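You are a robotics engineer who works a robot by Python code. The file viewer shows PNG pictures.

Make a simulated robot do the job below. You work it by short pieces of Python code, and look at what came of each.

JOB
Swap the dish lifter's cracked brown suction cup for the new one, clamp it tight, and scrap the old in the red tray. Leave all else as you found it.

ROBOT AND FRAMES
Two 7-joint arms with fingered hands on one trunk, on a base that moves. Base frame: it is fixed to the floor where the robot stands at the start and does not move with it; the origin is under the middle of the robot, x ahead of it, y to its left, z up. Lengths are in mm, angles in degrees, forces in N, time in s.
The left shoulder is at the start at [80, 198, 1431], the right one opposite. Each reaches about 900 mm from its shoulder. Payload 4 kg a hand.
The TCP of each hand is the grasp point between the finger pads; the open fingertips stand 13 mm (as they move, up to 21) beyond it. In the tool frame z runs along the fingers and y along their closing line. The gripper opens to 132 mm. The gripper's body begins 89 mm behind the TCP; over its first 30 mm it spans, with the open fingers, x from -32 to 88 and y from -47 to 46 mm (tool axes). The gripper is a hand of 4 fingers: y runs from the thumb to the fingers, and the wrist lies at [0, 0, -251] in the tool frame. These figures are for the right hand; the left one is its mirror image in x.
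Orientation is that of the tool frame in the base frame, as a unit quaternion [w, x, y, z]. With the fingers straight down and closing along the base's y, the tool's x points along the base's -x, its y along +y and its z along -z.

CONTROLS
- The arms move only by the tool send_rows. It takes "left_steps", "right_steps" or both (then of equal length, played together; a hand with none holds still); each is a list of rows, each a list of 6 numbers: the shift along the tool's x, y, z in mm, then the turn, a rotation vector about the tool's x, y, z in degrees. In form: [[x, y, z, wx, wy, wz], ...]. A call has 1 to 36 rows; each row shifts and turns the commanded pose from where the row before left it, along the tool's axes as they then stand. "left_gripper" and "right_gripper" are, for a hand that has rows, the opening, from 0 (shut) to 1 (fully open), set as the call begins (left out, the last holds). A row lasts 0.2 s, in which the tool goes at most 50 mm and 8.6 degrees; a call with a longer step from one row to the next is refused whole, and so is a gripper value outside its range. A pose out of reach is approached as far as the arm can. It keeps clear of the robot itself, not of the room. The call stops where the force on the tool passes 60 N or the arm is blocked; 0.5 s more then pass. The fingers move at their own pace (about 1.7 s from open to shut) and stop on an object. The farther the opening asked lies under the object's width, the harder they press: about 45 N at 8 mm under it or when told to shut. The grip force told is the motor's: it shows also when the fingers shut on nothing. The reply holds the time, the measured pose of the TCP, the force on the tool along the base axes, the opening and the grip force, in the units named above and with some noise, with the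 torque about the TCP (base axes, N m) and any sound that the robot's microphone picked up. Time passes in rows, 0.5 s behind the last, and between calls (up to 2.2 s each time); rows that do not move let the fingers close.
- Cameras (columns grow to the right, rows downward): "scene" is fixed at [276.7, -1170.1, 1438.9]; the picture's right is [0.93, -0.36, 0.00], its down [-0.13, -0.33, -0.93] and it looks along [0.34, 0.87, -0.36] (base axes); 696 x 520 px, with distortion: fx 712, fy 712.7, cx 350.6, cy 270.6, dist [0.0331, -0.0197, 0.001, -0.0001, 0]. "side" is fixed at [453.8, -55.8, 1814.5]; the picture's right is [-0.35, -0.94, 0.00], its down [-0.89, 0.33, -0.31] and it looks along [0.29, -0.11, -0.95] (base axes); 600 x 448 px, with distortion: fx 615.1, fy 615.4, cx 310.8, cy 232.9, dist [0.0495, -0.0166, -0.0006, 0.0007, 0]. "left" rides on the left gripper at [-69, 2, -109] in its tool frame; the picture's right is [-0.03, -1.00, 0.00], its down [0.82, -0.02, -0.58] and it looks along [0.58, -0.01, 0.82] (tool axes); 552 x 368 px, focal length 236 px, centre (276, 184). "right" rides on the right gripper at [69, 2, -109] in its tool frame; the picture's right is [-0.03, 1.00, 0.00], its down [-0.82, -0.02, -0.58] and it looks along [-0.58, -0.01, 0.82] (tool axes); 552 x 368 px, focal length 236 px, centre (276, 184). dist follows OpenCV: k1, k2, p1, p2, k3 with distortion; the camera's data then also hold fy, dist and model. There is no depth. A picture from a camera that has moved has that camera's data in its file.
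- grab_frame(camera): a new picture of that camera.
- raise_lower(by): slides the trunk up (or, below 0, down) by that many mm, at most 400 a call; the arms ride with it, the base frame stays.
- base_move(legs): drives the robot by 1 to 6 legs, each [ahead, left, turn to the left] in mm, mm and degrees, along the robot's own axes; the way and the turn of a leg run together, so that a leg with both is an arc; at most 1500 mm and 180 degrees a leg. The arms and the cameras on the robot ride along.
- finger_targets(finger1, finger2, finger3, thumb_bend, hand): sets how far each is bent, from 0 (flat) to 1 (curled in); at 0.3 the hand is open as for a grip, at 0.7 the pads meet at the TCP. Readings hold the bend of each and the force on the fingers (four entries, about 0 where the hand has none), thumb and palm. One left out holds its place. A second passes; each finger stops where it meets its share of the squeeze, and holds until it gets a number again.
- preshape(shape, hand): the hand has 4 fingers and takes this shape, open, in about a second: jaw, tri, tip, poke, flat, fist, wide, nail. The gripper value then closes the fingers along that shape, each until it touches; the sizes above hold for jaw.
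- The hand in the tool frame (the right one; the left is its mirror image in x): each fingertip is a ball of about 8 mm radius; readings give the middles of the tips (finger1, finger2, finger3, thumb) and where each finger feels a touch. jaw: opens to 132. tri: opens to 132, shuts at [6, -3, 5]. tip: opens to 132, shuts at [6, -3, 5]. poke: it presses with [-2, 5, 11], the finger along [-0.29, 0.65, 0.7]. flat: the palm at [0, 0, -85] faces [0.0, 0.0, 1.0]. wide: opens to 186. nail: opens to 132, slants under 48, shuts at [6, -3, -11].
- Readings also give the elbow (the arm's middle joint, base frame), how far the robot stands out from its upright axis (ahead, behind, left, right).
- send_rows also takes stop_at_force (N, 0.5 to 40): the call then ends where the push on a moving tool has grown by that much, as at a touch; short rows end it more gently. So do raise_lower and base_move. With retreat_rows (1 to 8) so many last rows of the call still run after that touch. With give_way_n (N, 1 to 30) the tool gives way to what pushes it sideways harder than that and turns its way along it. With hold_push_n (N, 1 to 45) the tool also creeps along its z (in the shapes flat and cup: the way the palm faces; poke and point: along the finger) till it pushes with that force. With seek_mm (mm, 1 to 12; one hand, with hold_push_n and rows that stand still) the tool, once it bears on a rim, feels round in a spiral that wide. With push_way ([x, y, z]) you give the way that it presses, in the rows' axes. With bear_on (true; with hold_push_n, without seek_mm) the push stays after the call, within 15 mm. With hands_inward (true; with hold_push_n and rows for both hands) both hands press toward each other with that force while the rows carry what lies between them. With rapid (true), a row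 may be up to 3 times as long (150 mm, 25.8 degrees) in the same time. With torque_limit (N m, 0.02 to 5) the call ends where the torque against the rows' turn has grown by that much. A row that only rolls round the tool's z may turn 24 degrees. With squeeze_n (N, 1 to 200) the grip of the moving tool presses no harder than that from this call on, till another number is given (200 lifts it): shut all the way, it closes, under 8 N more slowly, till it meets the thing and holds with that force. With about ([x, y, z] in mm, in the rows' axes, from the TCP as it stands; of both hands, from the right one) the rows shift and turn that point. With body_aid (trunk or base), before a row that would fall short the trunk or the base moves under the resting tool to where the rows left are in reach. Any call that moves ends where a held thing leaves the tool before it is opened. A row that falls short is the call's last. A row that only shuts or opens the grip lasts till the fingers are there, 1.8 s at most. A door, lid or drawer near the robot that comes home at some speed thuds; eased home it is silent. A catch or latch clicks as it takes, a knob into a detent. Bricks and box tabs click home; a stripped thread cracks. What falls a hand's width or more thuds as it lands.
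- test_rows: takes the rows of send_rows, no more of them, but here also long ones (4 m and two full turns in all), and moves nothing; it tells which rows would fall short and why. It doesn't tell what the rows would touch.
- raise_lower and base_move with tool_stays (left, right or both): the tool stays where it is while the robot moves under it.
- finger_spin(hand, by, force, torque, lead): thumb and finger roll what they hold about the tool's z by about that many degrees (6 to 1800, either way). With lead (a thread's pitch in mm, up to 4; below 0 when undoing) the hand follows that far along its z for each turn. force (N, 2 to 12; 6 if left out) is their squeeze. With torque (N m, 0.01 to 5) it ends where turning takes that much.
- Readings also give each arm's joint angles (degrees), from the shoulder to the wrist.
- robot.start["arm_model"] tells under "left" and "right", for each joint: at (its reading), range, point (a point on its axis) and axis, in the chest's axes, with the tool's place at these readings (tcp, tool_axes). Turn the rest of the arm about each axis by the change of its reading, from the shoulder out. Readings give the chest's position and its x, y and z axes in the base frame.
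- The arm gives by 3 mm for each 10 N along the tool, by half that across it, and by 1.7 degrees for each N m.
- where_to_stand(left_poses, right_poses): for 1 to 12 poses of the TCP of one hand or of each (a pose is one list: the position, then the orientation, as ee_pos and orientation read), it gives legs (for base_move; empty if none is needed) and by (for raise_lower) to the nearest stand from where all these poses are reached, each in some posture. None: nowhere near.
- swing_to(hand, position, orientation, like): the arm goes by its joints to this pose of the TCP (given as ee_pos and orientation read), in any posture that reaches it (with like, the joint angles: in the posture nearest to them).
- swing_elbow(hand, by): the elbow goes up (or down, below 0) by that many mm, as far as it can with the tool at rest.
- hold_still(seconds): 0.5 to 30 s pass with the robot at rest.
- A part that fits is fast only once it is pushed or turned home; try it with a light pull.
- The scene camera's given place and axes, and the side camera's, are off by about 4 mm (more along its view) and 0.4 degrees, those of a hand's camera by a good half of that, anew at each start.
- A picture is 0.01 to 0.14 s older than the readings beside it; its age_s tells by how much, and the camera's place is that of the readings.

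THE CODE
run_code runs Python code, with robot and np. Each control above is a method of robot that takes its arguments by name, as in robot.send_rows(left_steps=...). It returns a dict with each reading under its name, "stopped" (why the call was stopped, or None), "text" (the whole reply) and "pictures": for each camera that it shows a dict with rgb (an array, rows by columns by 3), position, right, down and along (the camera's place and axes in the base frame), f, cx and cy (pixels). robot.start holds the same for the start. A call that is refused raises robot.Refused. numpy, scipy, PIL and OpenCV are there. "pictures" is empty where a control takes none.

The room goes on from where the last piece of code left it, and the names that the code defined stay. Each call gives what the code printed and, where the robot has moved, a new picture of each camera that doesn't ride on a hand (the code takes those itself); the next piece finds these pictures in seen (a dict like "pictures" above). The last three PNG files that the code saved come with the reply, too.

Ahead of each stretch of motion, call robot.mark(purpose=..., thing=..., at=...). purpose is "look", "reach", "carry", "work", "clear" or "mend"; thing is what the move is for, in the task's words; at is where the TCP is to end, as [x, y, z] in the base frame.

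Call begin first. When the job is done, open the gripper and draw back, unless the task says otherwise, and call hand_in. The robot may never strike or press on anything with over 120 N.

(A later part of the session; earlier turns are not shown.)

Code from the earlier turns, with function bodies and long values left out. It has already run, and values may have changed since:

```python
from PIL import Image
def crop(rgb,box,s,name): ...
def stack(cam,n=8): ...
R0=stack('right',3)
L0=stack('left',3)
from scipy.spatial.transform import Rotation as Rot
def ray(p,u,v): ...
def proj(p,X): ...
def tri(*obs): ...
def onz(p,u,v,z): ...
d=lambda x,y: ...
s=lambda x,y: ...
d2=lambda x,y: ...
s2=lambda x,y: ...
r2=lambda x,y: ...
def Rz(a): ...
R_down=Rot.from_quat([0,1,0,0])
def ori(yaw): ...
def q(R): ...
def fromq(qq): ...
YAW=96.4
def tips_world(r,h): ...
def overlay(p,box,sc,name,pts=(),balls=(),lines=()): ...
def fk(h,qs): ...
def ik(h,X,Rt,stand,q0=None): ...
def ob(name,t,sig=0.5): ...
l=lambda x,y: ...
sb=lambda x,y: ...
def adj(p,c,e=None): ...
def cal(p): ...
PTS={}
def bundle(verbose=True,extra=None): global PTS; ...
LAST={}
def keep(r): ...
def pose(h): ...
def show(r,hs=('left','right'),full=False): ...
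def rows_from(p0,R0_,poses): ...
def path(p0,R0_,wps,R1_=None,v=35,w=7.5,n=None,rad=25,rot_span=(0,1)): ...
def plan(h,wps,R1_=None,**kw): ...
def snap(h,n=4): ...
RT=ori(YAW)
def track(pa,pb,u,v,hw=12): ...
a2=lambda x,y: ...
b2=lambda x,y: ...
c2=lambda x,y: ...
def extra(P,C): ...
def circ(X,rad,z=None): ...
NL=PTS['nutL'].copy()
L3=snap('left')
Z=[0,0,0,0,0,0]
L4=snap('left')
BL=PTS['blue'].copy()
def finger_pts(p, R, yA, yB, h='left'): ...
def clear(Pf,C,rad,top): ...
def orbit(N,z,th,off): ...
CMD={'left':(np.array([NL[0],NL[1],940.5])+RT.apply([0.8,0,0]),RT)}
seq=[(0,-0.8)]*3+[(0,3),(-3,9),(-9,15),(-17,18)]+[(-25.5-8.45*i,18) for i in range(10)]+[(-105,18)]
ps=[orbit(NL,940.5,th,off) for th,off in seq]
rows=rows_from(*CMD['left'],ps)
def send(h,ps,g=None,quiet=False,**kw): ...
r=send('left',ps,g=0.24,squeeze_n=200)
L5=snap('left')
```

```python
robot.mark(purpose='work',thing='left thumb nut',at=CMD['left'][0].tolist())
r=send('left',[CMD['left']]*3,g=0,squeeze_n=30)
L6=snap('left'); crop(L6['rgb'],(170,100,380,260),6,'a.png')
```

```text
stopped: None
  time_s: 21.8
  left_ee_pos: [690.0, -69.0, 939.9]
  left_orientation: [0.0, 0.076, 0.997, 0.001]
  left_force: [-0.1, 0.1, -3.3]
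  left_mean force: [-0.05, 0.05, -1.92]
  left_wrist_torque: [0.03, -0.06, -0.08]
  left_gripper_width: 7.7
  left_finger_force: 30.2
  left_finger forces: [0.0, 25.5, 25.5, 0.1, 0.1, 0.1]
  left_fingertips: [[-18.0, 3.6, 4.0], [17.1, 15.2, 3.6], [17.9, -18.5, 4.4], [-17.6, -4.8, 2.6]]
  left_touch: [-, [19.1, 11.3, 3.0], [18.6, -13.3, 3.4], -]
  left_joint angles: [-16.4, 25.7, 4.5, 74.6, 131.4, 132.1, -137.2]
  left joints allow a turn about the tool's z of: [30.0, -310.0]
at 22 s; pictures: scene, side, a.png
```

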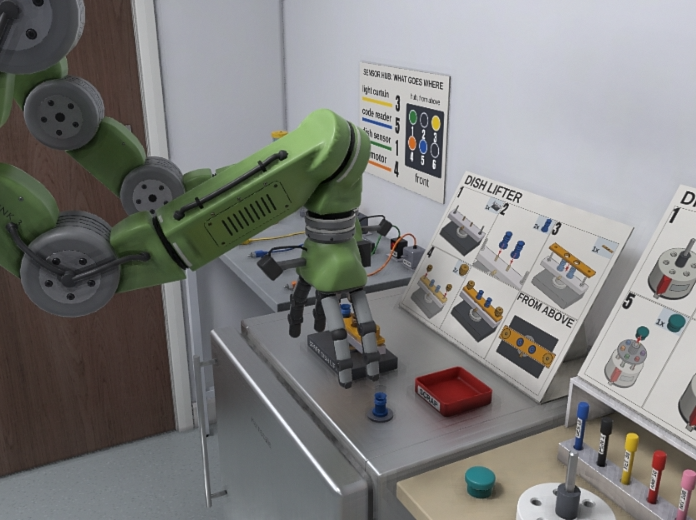

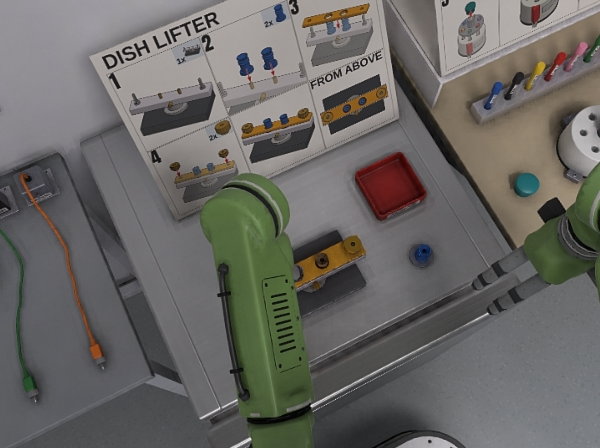

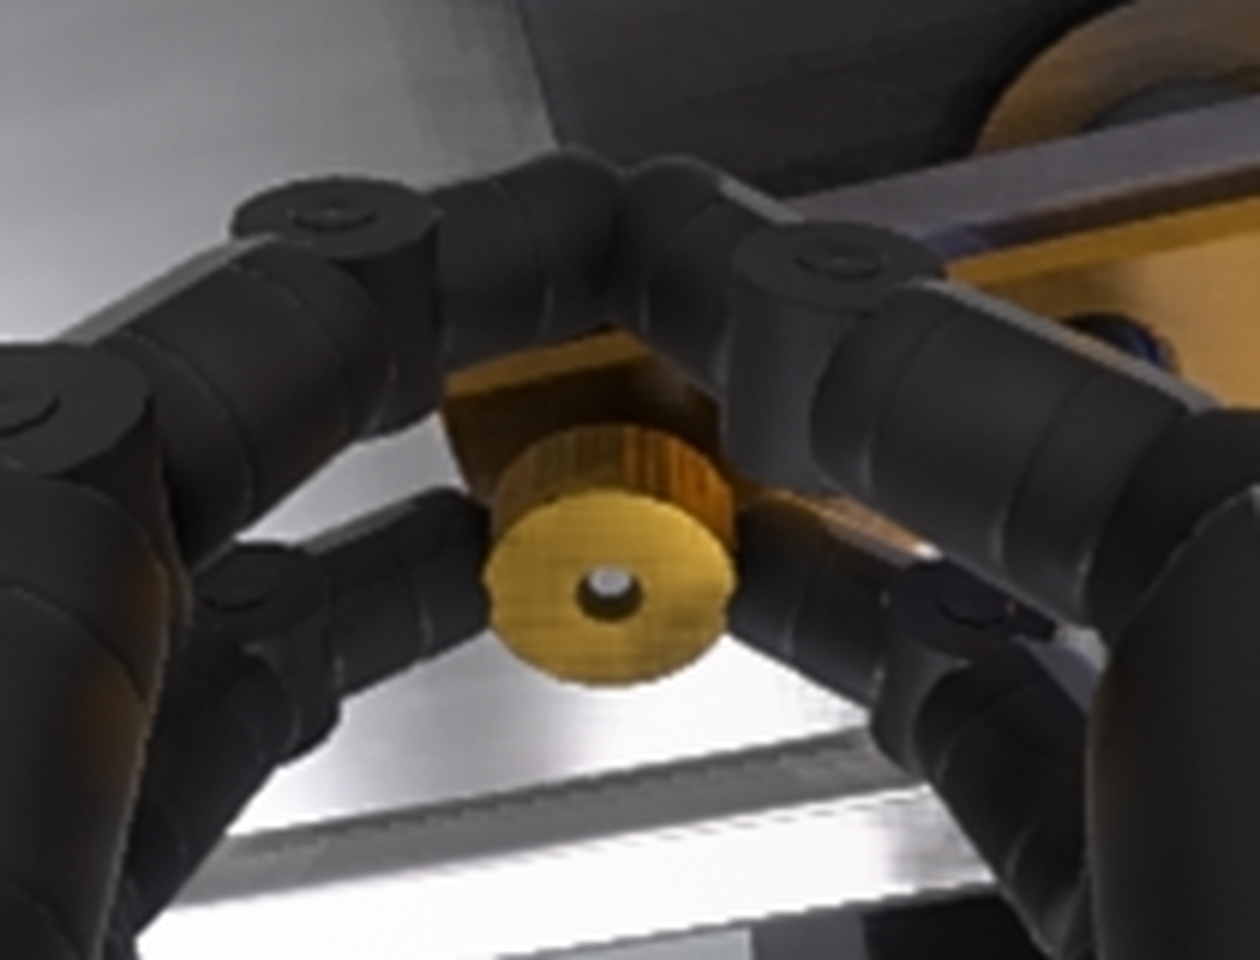

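```python
def roll(h,degs,about,g=None,dz=0,quiet=False,**kw):
    rows=[[0,0,float(dz),0,0,float(a)] for a in degs]; a={h+'_steps':rows}
    if g is not None: a[h+'_gripper']=g
    r=robot.send_rows(**a,about=[float(x) for x in about],**kw)
    p,R=CMD[h]; c=p+R.apply(about); R2=R*Rz(sum(degs)); CMD[h]=(c-R2.apply(about)+R.apply([0,0,dz*len(degs)]),R2)
    if quiet: keep(r)
    else: show(r,(h,))
    return r
def theta(h,y0=None):
    R=pose(h)[1]; M=(R*R_down.inv()).as_matrix(); return (np.degrees(np.arctan2(M[1,0],M[0,0]))-YAW+180)%360-180
def tq(h,about):
    p,R=pose(h); F=np.array(LAST[h+'_force']); T=np.array(LAST[h+'_wrist_torque']); return T-np.cross(R.apply(about)/1000,F)
AB=[18.5,-0.6,0]
r=roll('left',[-2.5]*6,AB,torque_limit=0.15); print(theta('left'),tq('left',AB))
```

```text
stopped: None
  time_s: 25.8
  left_ee_pos: [689.9, -65.6, 939.2]
  left_orientation: [0.001, -0.056, 0.998, 0.001]
  left_force: [-0.4, -0.6, -1.3]
  left_wrist_torque: [0.0, -0.01, 0.0]
  left_gripper_width: 7.7
  left_finger_force: 29.8
  left_finger forces: [0.1, 26.4, 26.6, 0.1, 0.1, 0.0]
  left_fingertips: [[-18.0, 3.6, 4.0], [17.1, 15.2, 3.6], [17.5, -17.0, 4.4], [-17.6, -4.8, 2.6]]
  left_touch: [-, [18.8, 11.6, 3.8], [18.4, -13.4, 4.5], -]
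  left_joint angles: [-15.9, 25.8, 4.0, 75.1, 131.4, 132.1, -122.5]
  left joints allow a turn about the tool's z of: [50.0, -290.0]
-89.9768624168471 [-0.    0.01 -0.01]
at 26 s; pictures: scene, side
```

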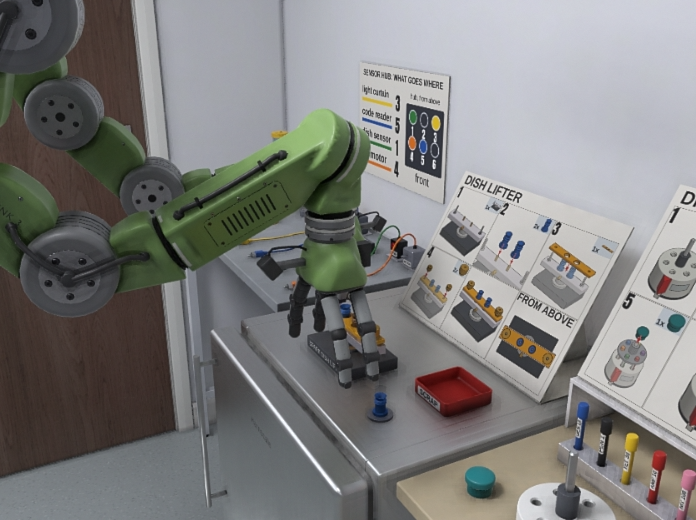

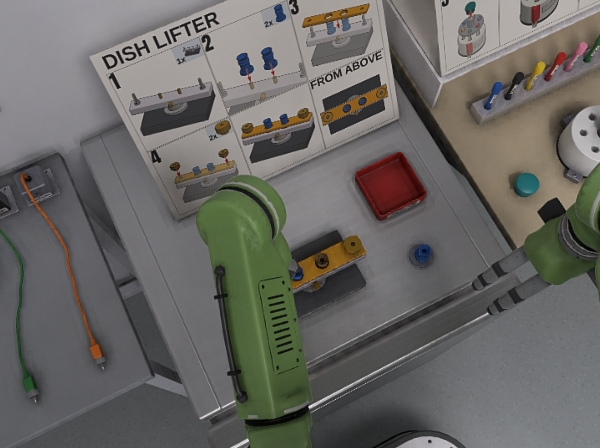

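```python
L7=snap('left')
r=roll('left',[-13,-20,-22,-22,-22,-22,-22,-22,-18,-12,0,0,0],AB); print(theta('left'),tq('left',AB),CMD['left'][0])
L8=snap('left'); crop(L8['rgb'],(170,100,380,260),6,'a.png'); crop(L7['rgb'],(170,100,380,260),6,'b.png')
```

```text
Traceback (most recent call last):
  File "code22", line 3, in <module>
    r=roll('left',[-13,-20,-22,-22,-22,-22,-22,-22,-18,-12,0,0,0],AB); print(theta('left'),tq('left',AB),CMD['left'][0])
  File "code21", line 5, in roll
    r=robot.send_rows(**a,about=[float(x) for x in about],**kw)
Refused: row 1 steps farther than a row can; nothing moved
at 29 s; pictures: scene, side
```

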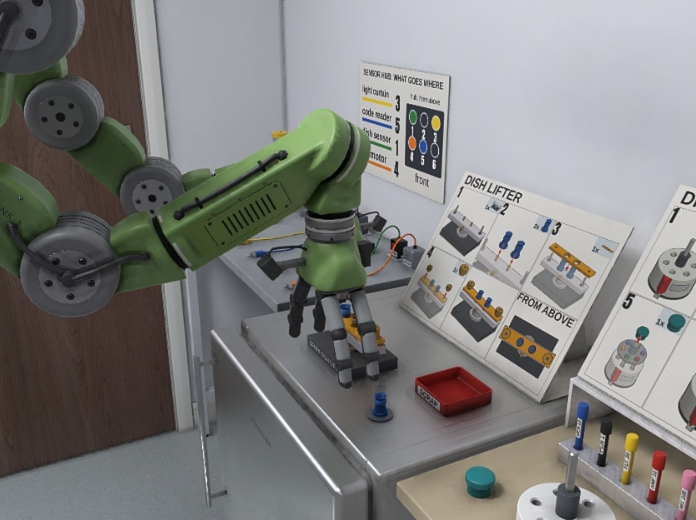

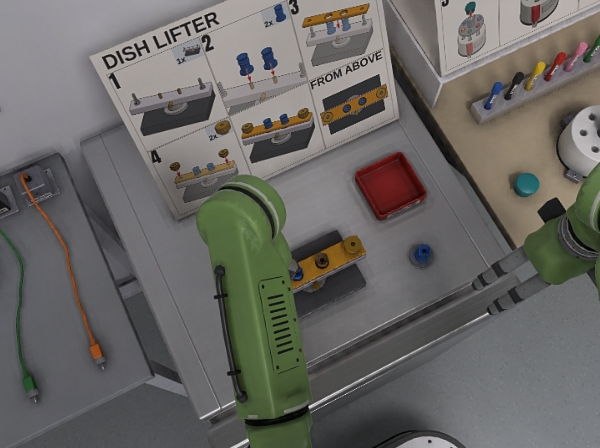

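```python
r=roll('left',[-4]+[-8.5]*22+[-4,0,0,0],AB); print(theta('left'),tq('left',AB),CMD['left'][0])
L8=snap('left'); crop(L8['rgb'],(170,100,380,260),6,'a.png'); crop(L7['rgb'],(170,100,380,260),6,'b.png')
```

```text
stopped: None
  time_s: 36.2
  left_ee_pos: [656.4, -74.9, 939.8]
  left_orientation: [-0.002, 0.982, 0.187, 0.004]
  left_force: [5.7, -1.2, -1.0]
  left_mean force: [6.0, -0.58, -1.41]
  left_wrist_torque: [0.0, 0.0, -0.08]
  left_gripper_width: 7.8
  left_finger_force: 29.9
  left_finger forces: [0.0, 29.3, 26.6, 0.1, 0.1, 0.0]
  left_fingertips: [[-18.0, 3.6, 4.0], [17.1, 15.2, 3.6], [17.5, -17.0, 4.4], [-17.6, -4.8, 2.6]]
  left_touch: [-, [18.8, 12.2, 3.8], [17.6, -12.7, 3.5], -]
  left_joint angles: [-17.8, 22.0, -0.6, 87.3, 126.7, 138.7, 69.9]
  left joints allow a turn about the tool's z of: [240.0, -100.0]
105.16263315839257 [ 0.01 -0.02 -0.02] [654.66 -74.71 940.5 ]
at 37 s; pictures: scene, side, a.png, b.png
```

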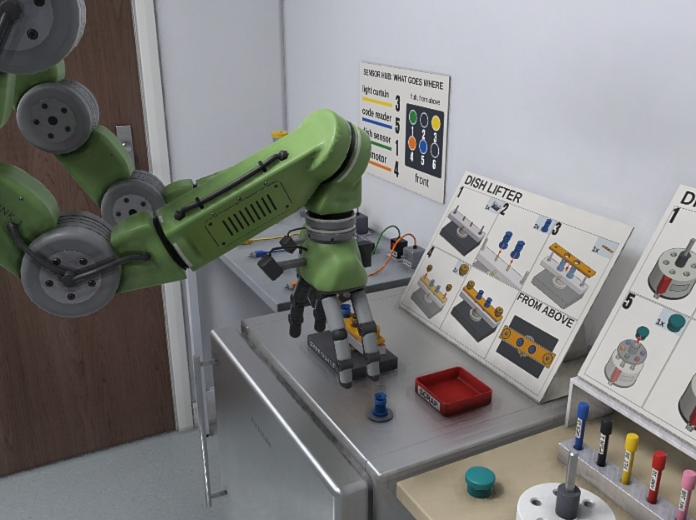

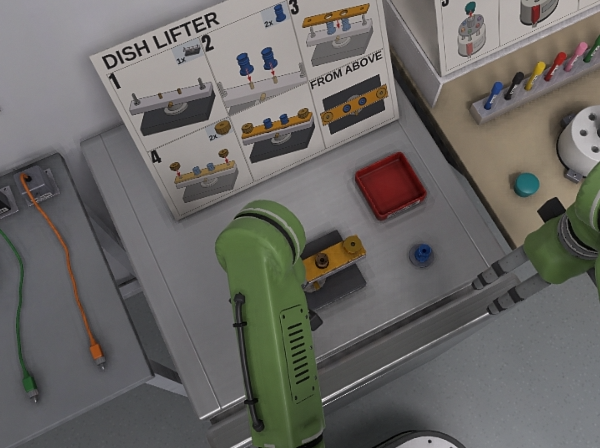

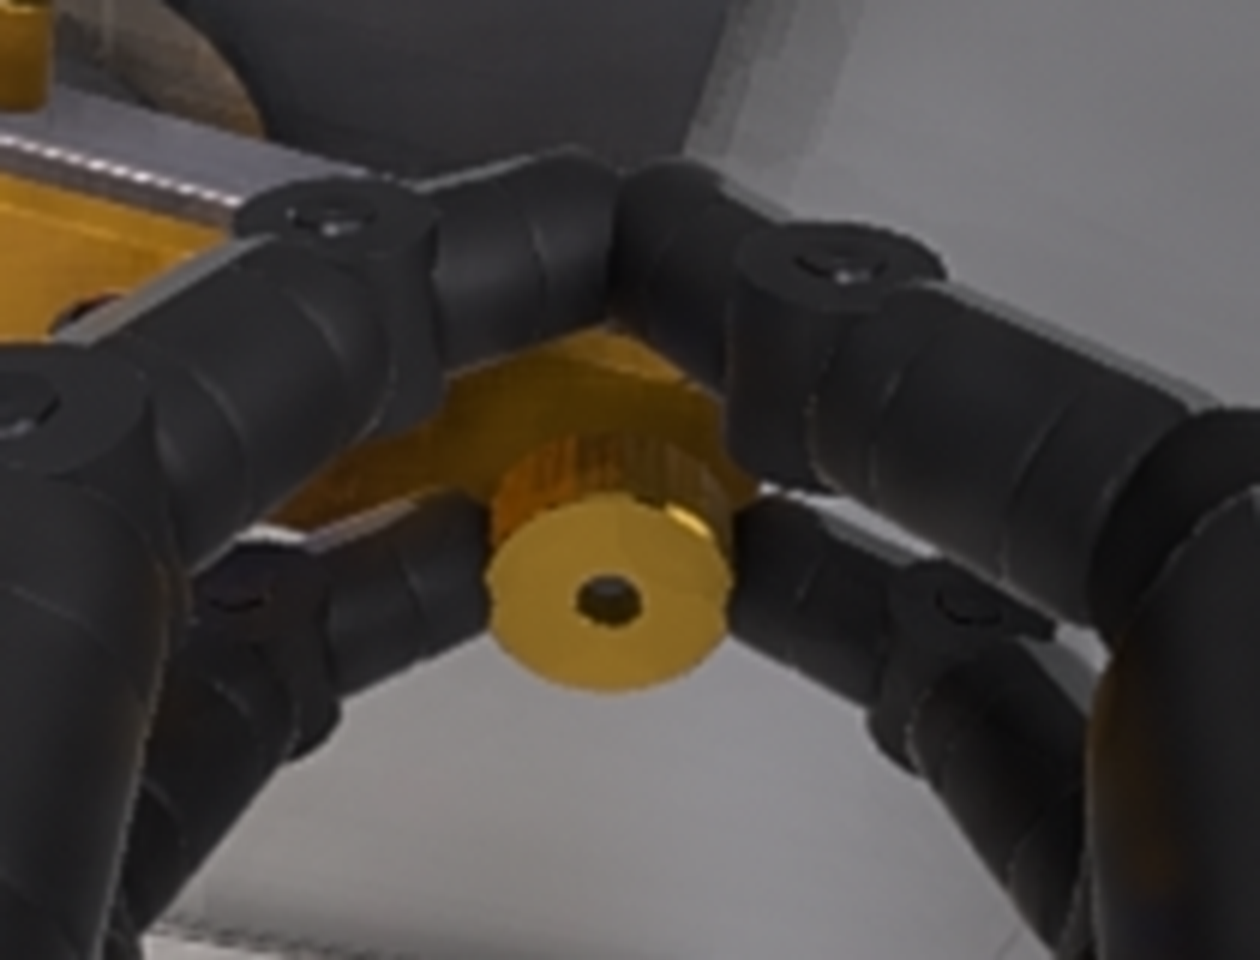

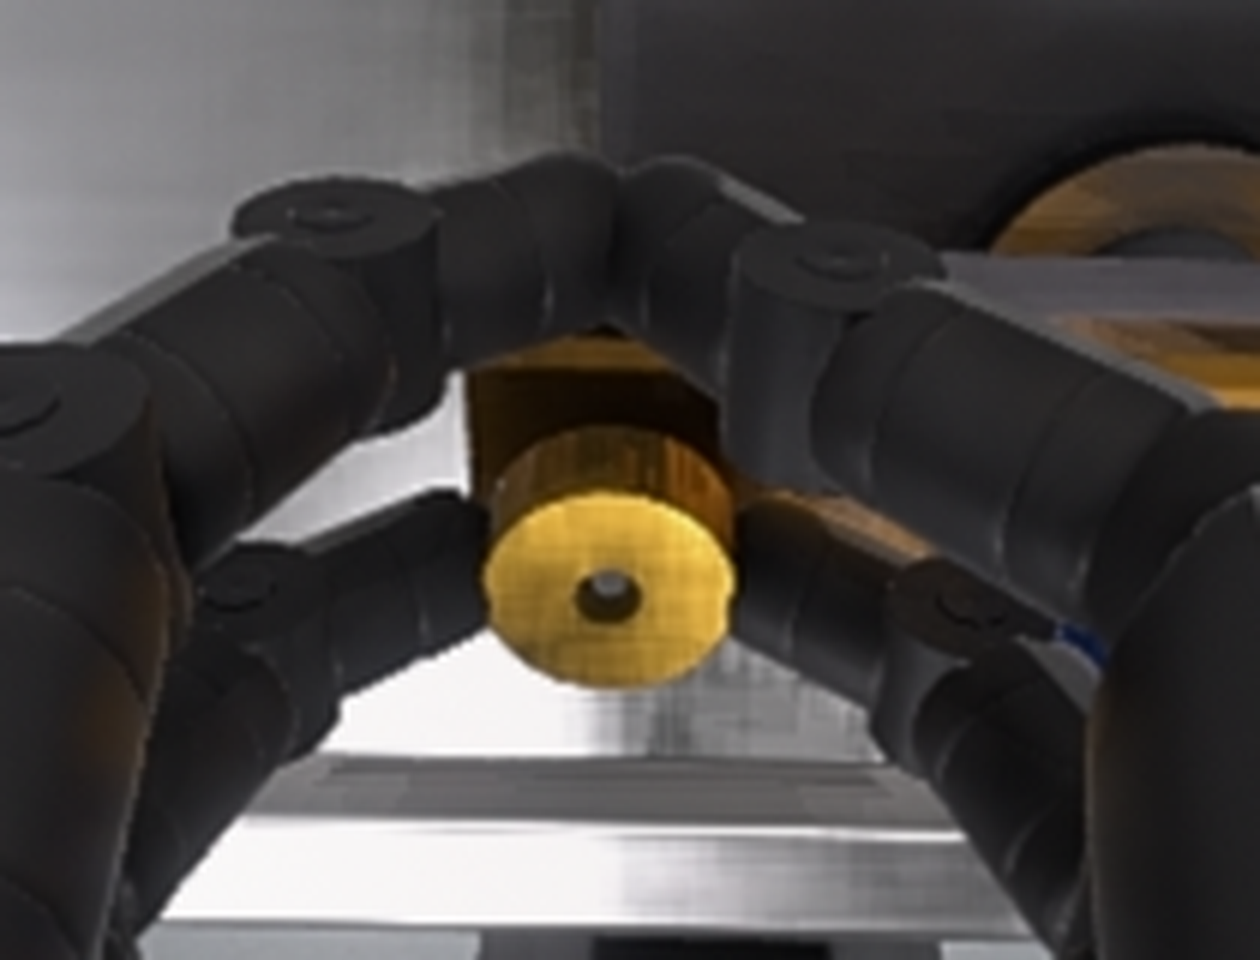

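```python
import time
t0=time.time()
def orbit_path(N,z0,z1,th0,th1,off,step=8.5):
    n=int(np.ceil(abs(th1-th0)/step))+1; w=np.ones(n); w[0]=w[-1]=.5; u=np.cumsum(w)/w.sum(); out=[]
    for ui in u:
        R=ori(YAW+th0+(th1-th0)*ui); out.append((np.array([N[0],N[1],z0+(z1-z0)*ui])-R.apply([off[0],off[1],0]),R))
    return out
OFF={'left':(18.6,-0.5)}
p,R=CMD['left']; print('axis by cmd',p+R.apply([18.5,-.6,0]))
NLc=np.array([672.2,-67.3])
def stroke(h,N,z0,z1,th0,th1,back_from,zprev,sq=12,pic=True,**kw):
    ps=[CMD[h]]+orbit_path(N,zprev,z0,back_from,th0,OFF[h]); r=send(h,ps,g=0.24,quiet=True,squeeze_n=200)
    if r['stopped']: show(r,(h,)); return None
    f0=LAST[h+'_force']; po=snap(h,2) if pic else None
    ps=[CMD[h]]+orbit_path(N,z0,z1,th0,th1,OFF[h]); ps+=[ps[-1]]*3
    r=send(h,ps,g=0,quiet=True,squeeze_n=sq,**kw)
    print('t',LAST['time_s'],'free F',f0,'| F',LAST.get(h+'_mean force'),'Tz',tq(h,[*OFF[h],0])[2].round(2),'z',LAST[h+'_ee_pos'][2],'th',round(theta(h),1),LAST[h+'_finger forces'][:4],LAST.get(h+'_touch'),r['stopped'])
    return po
L9=stroke('left',NLc,941.0,942.5,-105,105,105,940.5)
L10=snap('left'); print(time.time()-t0)
Image.fromarray(np.hstack([x['rgb'][160:225,235:305] for x in (L5,L9,L10)])).resize((1260,390),Image.LANCZOS).save('a.png')
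```

```text
axis by cmd [671.66 -67.4  940.5 ]
t 56.5 free F [0.0, -0.1, 0.6] | F [3.58, -0.51, -3.83] Tz -0.05 z 940.9 th 105.3 [0.0, 10.6, 9.4, 0.0] [None, [18.4, 12.5, 4.7], [18.0, -11.9, 4.6], None] None
26.154457330703735
at 57 s; pictures: scene, side, a.png
```

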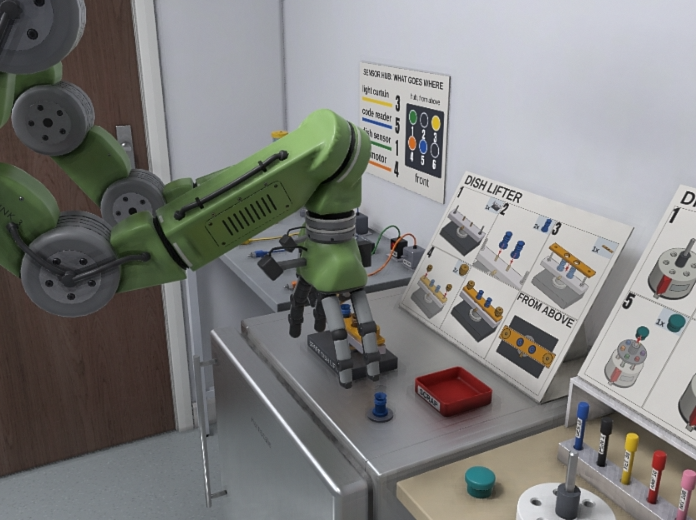

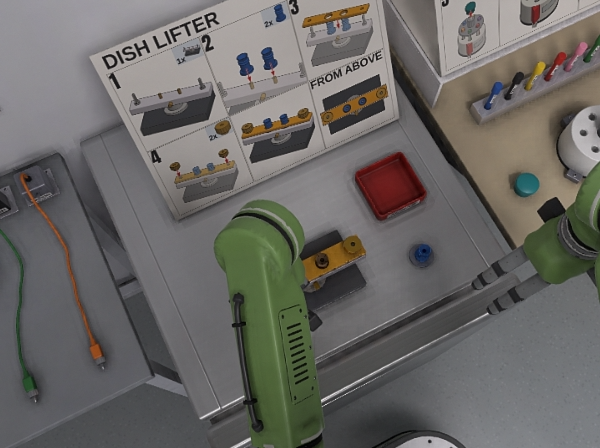

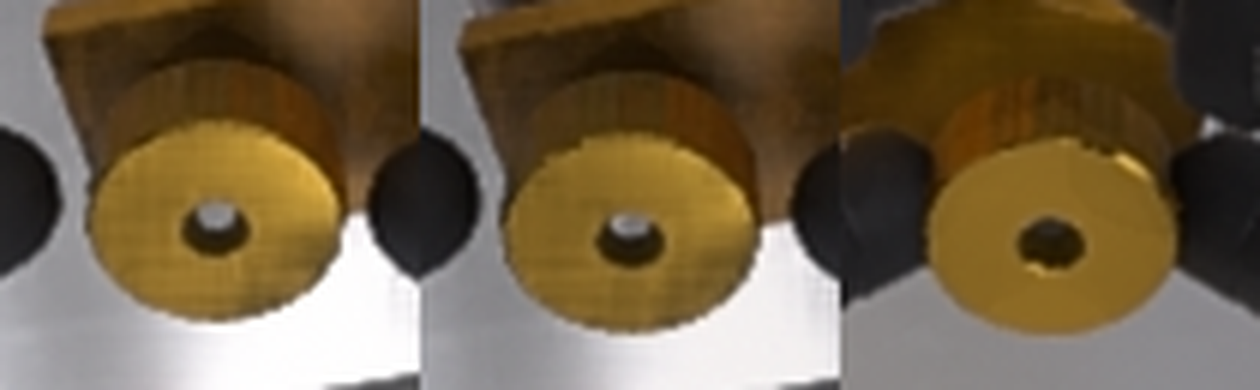

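```python
OFF['left']=(18.8,-0.4)
zL=941.0; nL=2; pics=[]
for i in range(4):
    zL+=0.6; nL+=1
    po=stroke('left',NLc,zL,zL+1.5,-105,105,105,zL-0.6+1.5)
    if po is None or LAST['stopped']: break
    pics.append(po)
    if LAST['left_mean force'][2]>-2: break
L10=snap('left'); pics.append(L10); print(nL,zL)
im=np.hstack([x['rgb'][150:225,235:305] for x in pics]); Image.fromarray(im).resize((im.shape[1]*4,im.shape[0]*4),Image.LANCZOS).save('a.png')
```

```text
t 76.7 free F [-0.2, -0.3, -0.2] | F [-2.05, -1.42, -4.37] Tz -0.05 z 942.6 th 105.0 [0.0, 11.4, 10.1, 0.1] [None, [18.3, 10.9, 5.1], [18.5, -14.5, 4.8], None] None
t 94.9 free F [0.0, -0.6, 0.2] | F [-5.23, 0.34, -1.18] Tz -0.04 z 946.1 th 105.2 [0.0, 10.4, 12.3, 0.1] [None, [19.4, 11.9, 4.9], [20.2, -14.0, 5.9], None] None
4 942.2
at 95 s; pictures: scene, side, a.png
```

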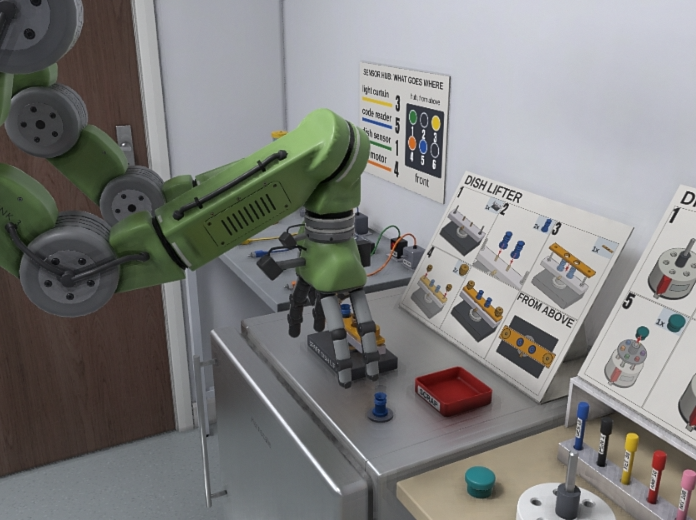

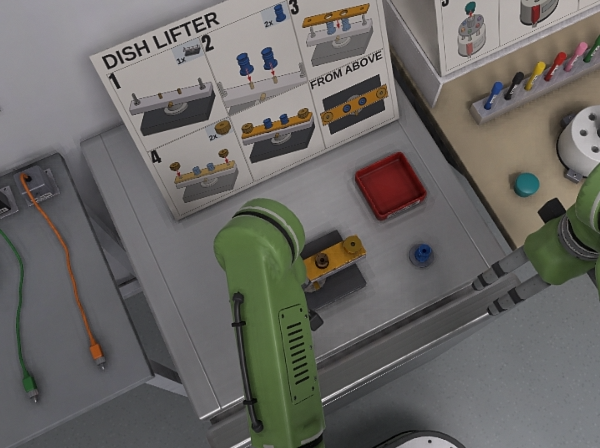

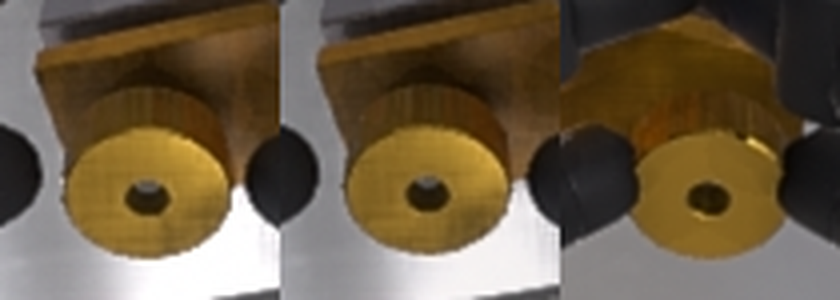

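```python
print(CMD['left'][0],LAST['left_ee_pos'],LAST['left_orientation'],LAST['left_fingertips'],LAST['left_force'],LAST['left_wrist_torque'],LAST['chest position'],LAST['trunk travel left (down, up)'],LAST['left_joint angles'])
def camtcp(p):
    # TCP from the camera's given place
    h=p['cam']; ref={'left':L0,'right':R0}[h]; Rr=ori(0).as_matrix()
    Mc=Rr.T@np.array([ref['right'],ref['down'],ref['along']]).T
    M=np.array([p['right'],p['down'],p['along']]).T; R=Rot.from_matrix(M@Mc.T)
    return p['position']-R.apply([-69 if h=='left' else 69,2,-109]),R
for p in (L3,L4,L5,L6,L7,L8,L9,pics[0],pics[1],L10):
    X,R=camtcp(p); print(X.round(1),(X+R.apply([18.5,-.5,0])).round(1),R.apply([0,0,1]).round(3)*100)
crop(L10['rgb'],(170,100,380,260),6,'a.png')
```

```text
[654.84 -74.53 943.7 ] [653.3, -76.4, 946.1] [0.002, 0.982, 0.187, -0.003] [[-18.0, 6.3, 3.3], [18.0, 17.0, 5.6], [18.0, -19.2, 5.1], [-18.2, -5.1, 4.7]] [-6.1, 0.7, -2.4] [-0.03, 0.07, 0.02] [145.4, -191.2, 1427.8] [-837.0, 3.0] [-17.7, 16.5, 11.8, 80.0, 127.2, 138.7, 69.9]
[671.1 -68.4 938.6] [673.7 -86.8 938.6] [   0.    -0.1 -100. ]
[673.1 -68.2 940.7] [675.7 -86.5 940.7] [   0.1   -0.2 -100. ]
[690.  -70.7 939.4] [671.6 -68.3 939.4] [   0.1    0.2 -100. ]
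[689.4 -69.6 939. ] [671.  -67.3 938.9] [   0.3    0.2 -100. ]
[688.7 -64.7 938.9] [670.3 -67.3 938.8] [   0.3    0.5 -100. ]
[656.  -74.9 939.7] [673.  -67.6 939.8] [   0.8    0.3 -100. ]
[691.1 -70.4 939.9] [672.7 -68.  939.9] [   0.3    0.4 -100. ]
[691.2 -69.4 942.3] [672.8 -67.1 942.3] [  -0.1    0.3 -100. ]
[693.2 -70.  945. ] [674.8 -67.7 945. ] [   0.1    0.2 -100. ]
[652.9 -75.3 946.1] [670. -68. 946.] [  -0.2   -0.5 -100. ]
at 95 s; pictures: a.png
```

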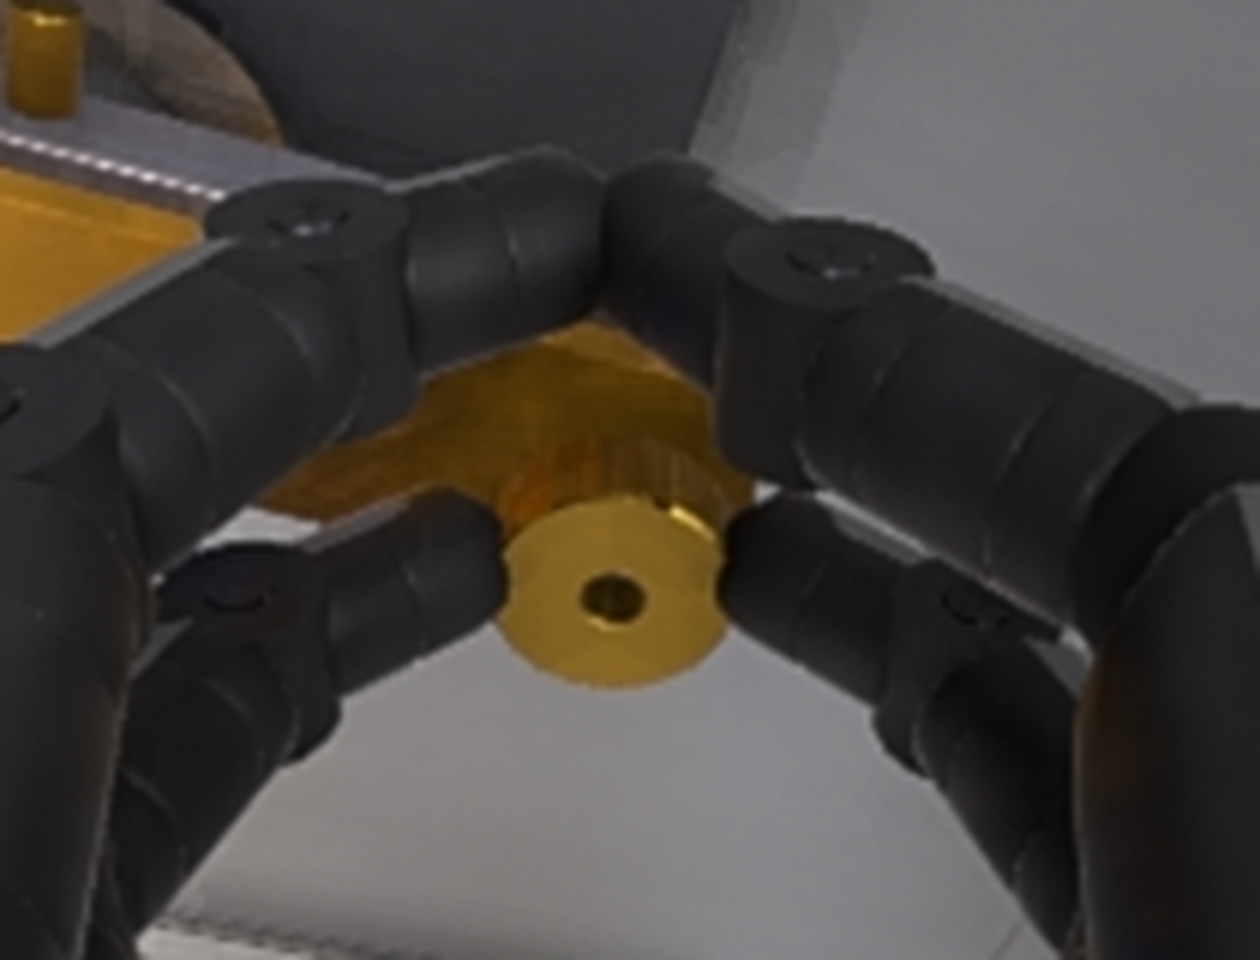

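```python
def rel(h,dws,g=None,quiet=False,**kw):
    R=pose(h)[1]; rows=[[float(x) for x in np.r_[R.inv().apply(d_),0,0,0]] for d_ in dws]; a={h+'_steps':rows}
    if g is not None: a[h+'_gripper']=g
    r=robot.send_rows(**a,**kw); CMD[h]=(CMD[h][0]+np.sum(dws,0),CMD[h][1])
    if quiet: keep(r)
    else: show(r,(h,))
    return r
r=rel('left',[[-.5,0,.7],[-.5,0,.7],[0,0,.6],[0,0,0],[0,0,0],[0,0,0]])
L11=snap('left'); crop(L11['rgb'],(170,100,380,260),6,'a.png'); print(camtcp(L11)[0])
```

```text
stopped: None
  time_s: 98.6
  left_ee_pos: [653.7, -76.5, 947.2]
  left_orientation: [0.002, 0.983, 0.186, -0.003]
  left_force: [-2.8, -1.1, -6.1]
  left_mean force: [-2.54, -0.54, -5.66]
  left_wrist_torque: [-0.03, 0.15, -0.03]
  left_gripper_width: 7.2
  left_finger_force: 11.5
  left_finger forces: [0.0, 10.1, 10.1, 0.0, 0.0, 0.0]
  left_fingertips: [[-18.0, 6.3, 3.3], [18.0, 17.0, 5.6], [18.0, -19.2, 5.1], [-18.2, -5.1, 4.7]]
  left_touch: [-, [19.1, 11.6, 4.8], [20.1, -13.2, 5.0], -]
  left_joint angles: [-17.7, 16.2, 12.2, 80.2, 126.8, 139.4, 69.3]
  left joints allow a turn about the tool's z of: [250.0, -100.0]
[654.02 -76.   945.6 ]
at 99 s; pictures: scene, side, a.png
```

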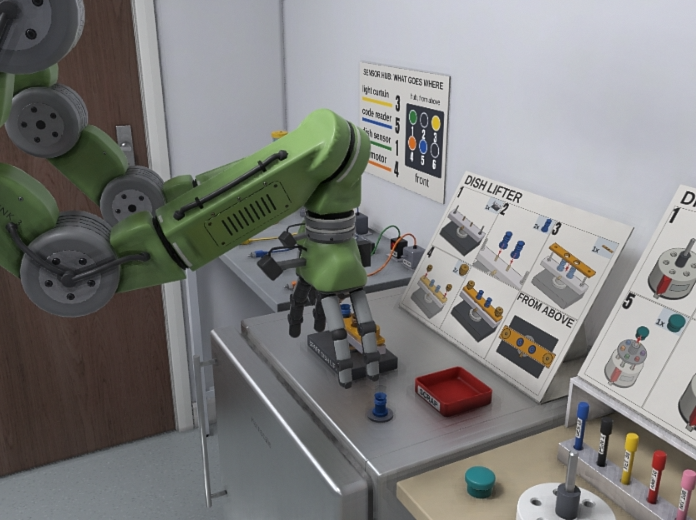

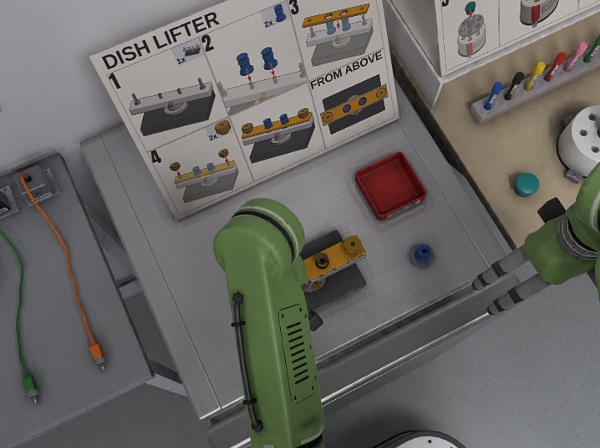

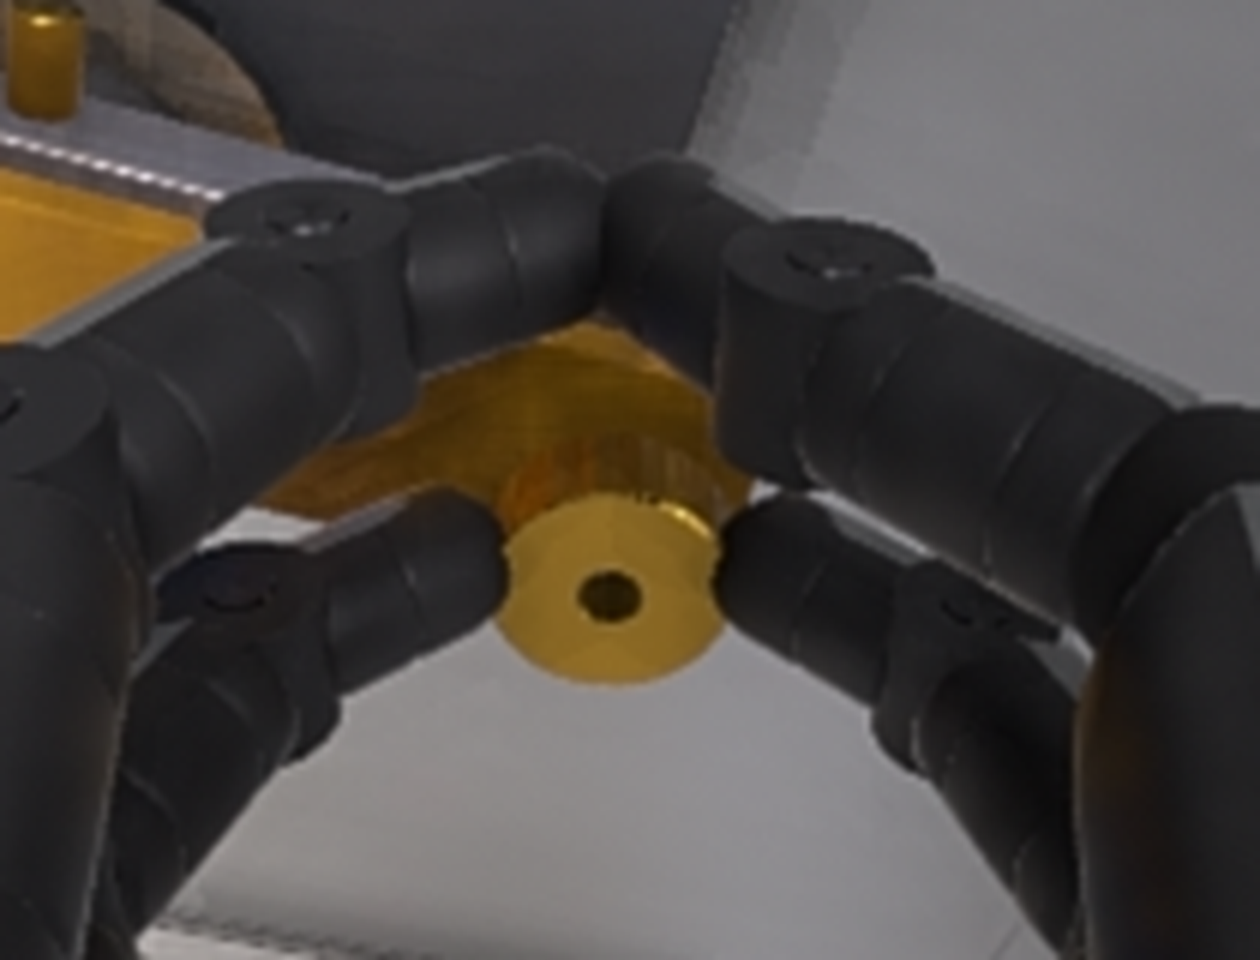

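```python
def anchor(h,pic=None,loaded=False):
    pic=snap(h,1) if pic is None else pic
    p,R=pose(h); pc,Rc=camtcp(pic); X=(p+pc)/2; Rm=R*Rot.from_rotvec((R.inv()*Rc).as_rotvec()/2)
    if loaded:
        F=np.array(LAST[h+'_force']); X=X-F*[.15,.15,.3]
    CMD[h]=(X,Rm); return X
def stroke(h,N,z0,dz,th0,th1,sq=12,back=True,**kw):
    if back:
        anchor(h,loaded=True); thc=theta(h)
        ps=[CMD[h]]+orbit_path(N,CMD[h][0][2],z0,thc,th0,OFF[h])
        # blend the start offset out over the first rows
        R=CMD[h][1]; e=CMD[h][0]-(np.array([N[0],N[1],CMD[h][0][2]])-R.apply([*OFF[h],0]))
        ps=[ps[0]]+[(p+e*max(0,1-(i+1)/4),Rr) for i,(p,Rr) in enumerate(ps[1:])]
        r=send(h,ps,g=0.24,quiet=True,squeeze_n=200)
        if r['stopped']: show(r,(h,)); return None
    po=snap(h,2); X=anchor(h,po); R=CMD[h][1]
    ab=R.inv().apply(np.array([N[0],N[1],X[2]])-X); ab=0.6*ab+0.4*np.array([*OFF[h],0]); ab[2]=0
    n=int(np.ceil(abs(th1-th0)/8.5))+1; w=np.ones(n); w[0]=w[-1]=.5; w/=w.sum()
    rows=[Z]+[[0,0,-dz*x,0,0,-(th1-th0)*x] for x in w]+[Z]*3
    r=keep(robot.send_rows(**{h+'_steps':rows,h+'_gripper':0},about=ab.tolist(),squeeze_n=sq,**kw))
    print('t',LAST['time_s'],'start',X.round(1),'ab',ab[:2].round(1),'| F',LAST.get(h+'_mean force'),'Tz',tq(h,ab)[2].round(2),'z',LAST[h+'_ee_pos'][2],'th',round(theta(h),1),LAST[h+'_finger forces'][:4],LAST.get(h+'_touch'),r['stopped'],[l for l in r['text'].split('\n') if 'sound' in l or 'hear' in l])
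    return po
def strip(pics,box=(235,150,305,225),s=4,name='a.png'):
    im=np.hstack([x['rgb'][box[1]:box[3],box[0]:box[2]] for x in pics]); Image.fromarray(im).resize((im.shape[1]*s,im.shape[0]*s),Image.LANCZOS).save(name)
NLc=np.array([671.6,-67.5]); OFF['left']=(18.5,-0.5); pics=[]
for i in range(3):
    zL=940.5+0.583*nL; nL+=1
    po=stroke('left',NLc,zL,2.0,-105,105)
    if po is None or LAST['stopped']: break
    pics.append(po)
    if LAST['left_mean force'][2]>-2: break
pics.append(snap('left')); print(nL,zL); strip(pics)
```

```text
t 116.5 start [690.3 -68.1 944.3] ab [18.5 -1.5] | F [1.64, -1.54, -3.93] Tz -0.04 z 945.8 th 104.8 [0.1, 10.9, 8.9, 0.1] [None, [18.8, 12.1, 5.5], [18.5, -13.3, 4.9], None] None []
t 130.8 start [689.7 -69.7 941.8] ab [18.3 -0.5] | F [2.11, 0.78, -3.9] Tz -0.03 z 943.2 th 105.2 [0.0, 9.6, 10.5, 0.0] [None, [19.3, 11.9, 4.7], [18.7, -13.0, 5.5], None] None []
t 145.3 start [689.5 -70.1 944.9] ab [18.2 -0.3] | F [2.87, -1.04, -0.41] Tz -0.03 z 946.6 th 105.3 [0.1, 11.9, 10.8, 0.0] [None, [19.3, 13.0, 5.6], [17.9, -11.6, 4.6], None] None []
7 943.998
at 145 s; pictures: scene, side, a.png
```

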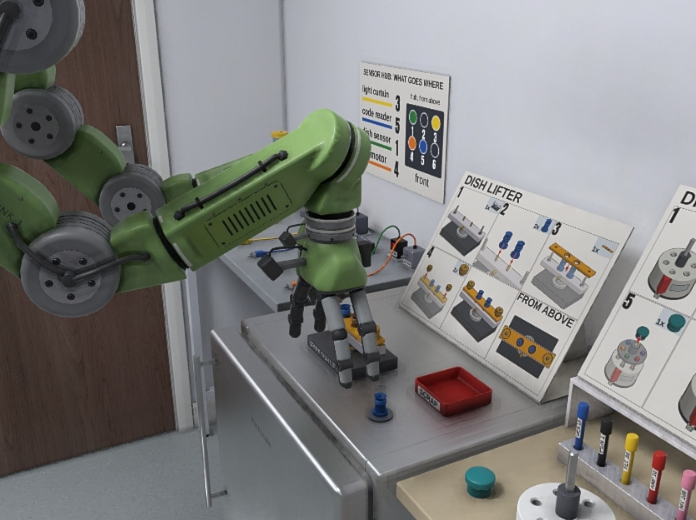

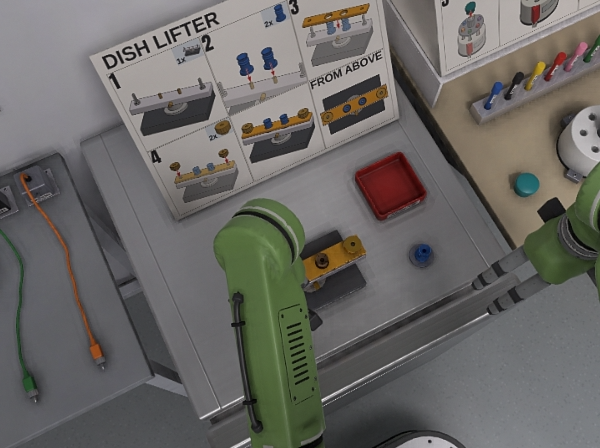

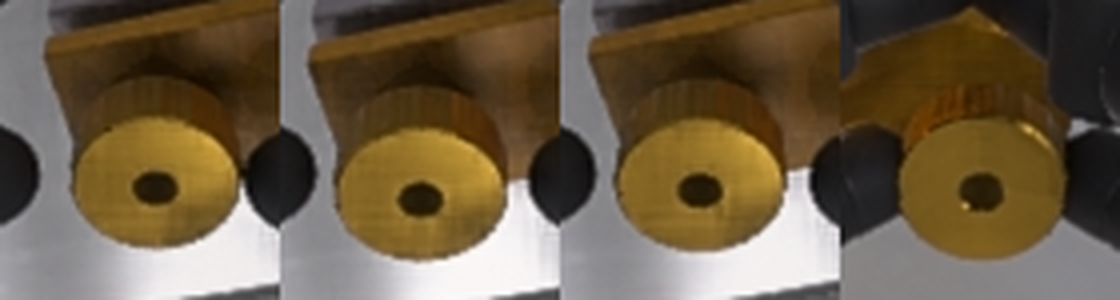

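```python
L12=pics[-1]; crop(L12['rgb'],(220,140,320,240),9,'a.png'); crop(L8['rgb'],(220,140,320,240),9,'b.png')
print(LAST['left_force'],LAST['left_wrist_torque'],LAST['left_ee_pos'],camtcp(L12)[0])
```

```text
[1.9, 0.2, -0.7] [0.02, 0.0, -0.04] [654.8, -73.8, 946.6] [653.8  -74.26 946.28]
at 145 s; pictures: a.png, b.png
```

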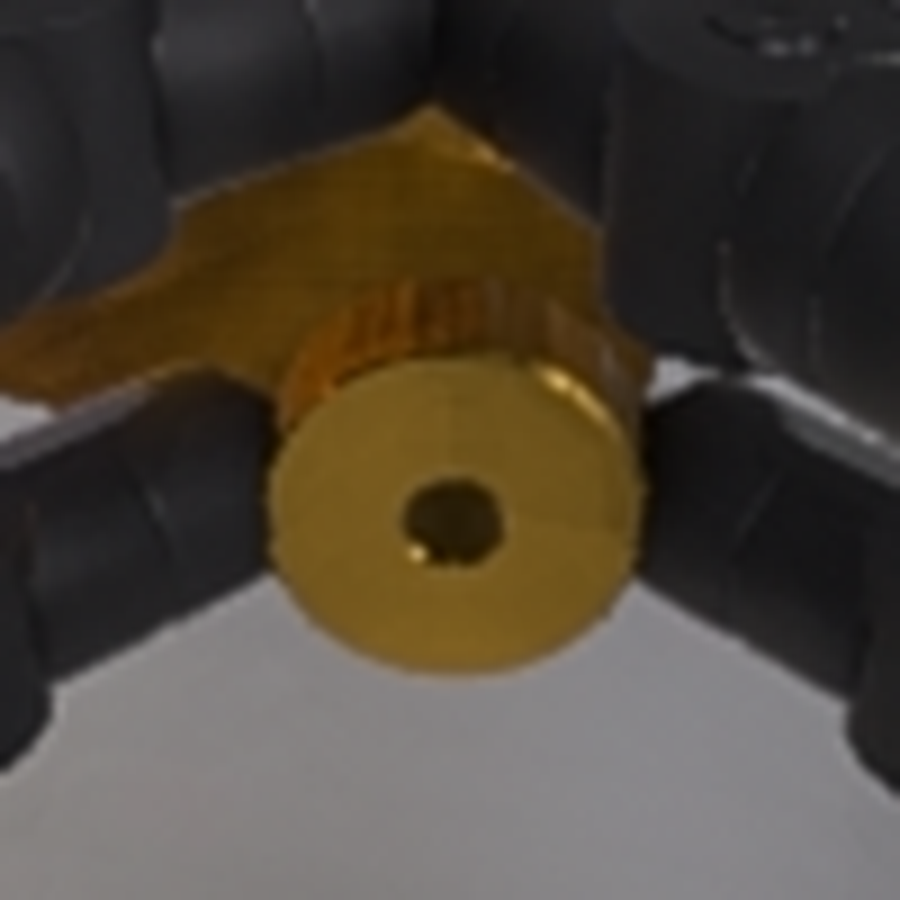

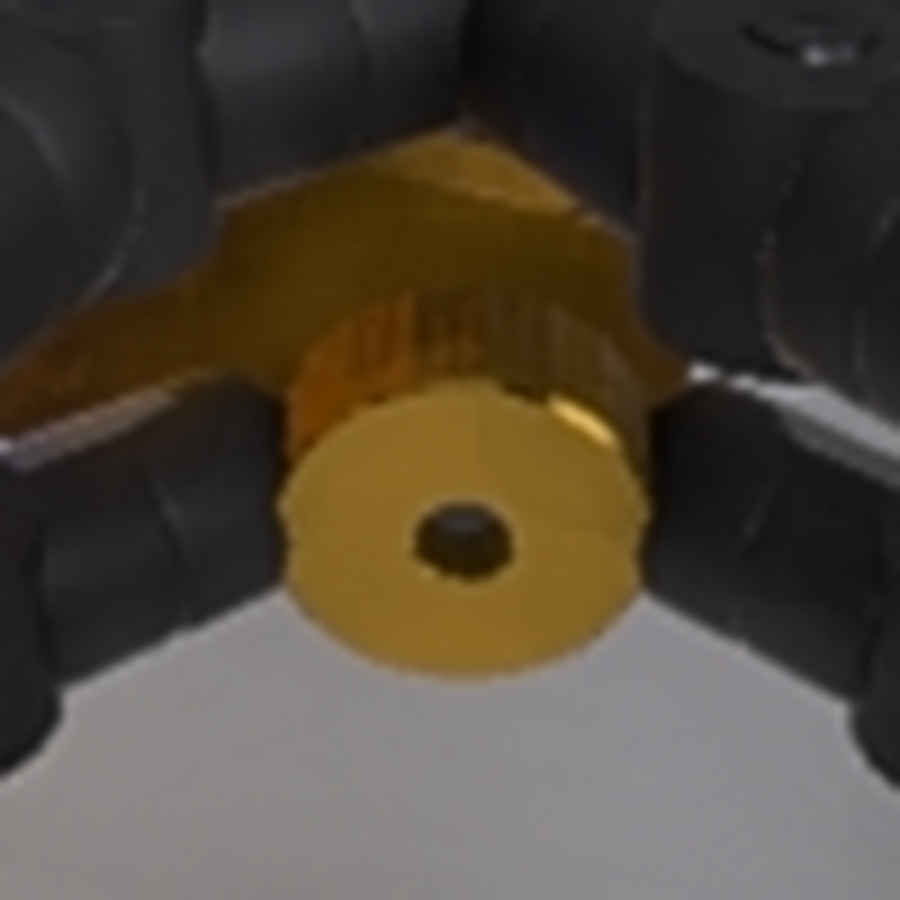

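```python
robot.mark(purpose='carry',thing='left thumb nut',at=[643,13,870])
r=rel('left',[[.8,0,1.5],[.6,0,3],[0,0,5],[0,0,5],[0,0,5],[0,0,4]],stop_at_force=5)
L13=snap('left'); crop(L13['rgb'],(170,100,380,260),6,'a.png'); print(anchor('left',L13))
```

```text
stopped: None
  time_s: 147.0
  left_ee_pos: [657.0, -73.2, 969.9]
  left_orientation: [-0.001, 0.983, 0.186, 0.002]
  left_force: [0.1, -0.5, -0.4]
  left_wrist_torque: [-0.01, 0.02, 0.0]
  left_gripper_width: 4.5
  left_finger_force: 12.0
  left_finger forces: [0.0, 11.3, 11.3, 0.0, 0.0, 0.0]
  left_fingertips: [[-17.8, 7.1, 4.4], [19.0, 18.6, 5.0], [18.2, -18.2, 5.2], [-18.3, -3.9, 3.6]]
  left_touch: [-, [18.6, 11.9, 4.2], [17.9, -11.7, 4.9], -]
  left_joint angles: [-17.7, 13.1, 21.4, 76.7, 122.9, 144.0, 65.5]
  left joints allow a turn about the tool's z of: [250.0, -110.0]
[656.87 -73.46 970.4 ]
at 147 s; pictures: scene, side, a.png
```

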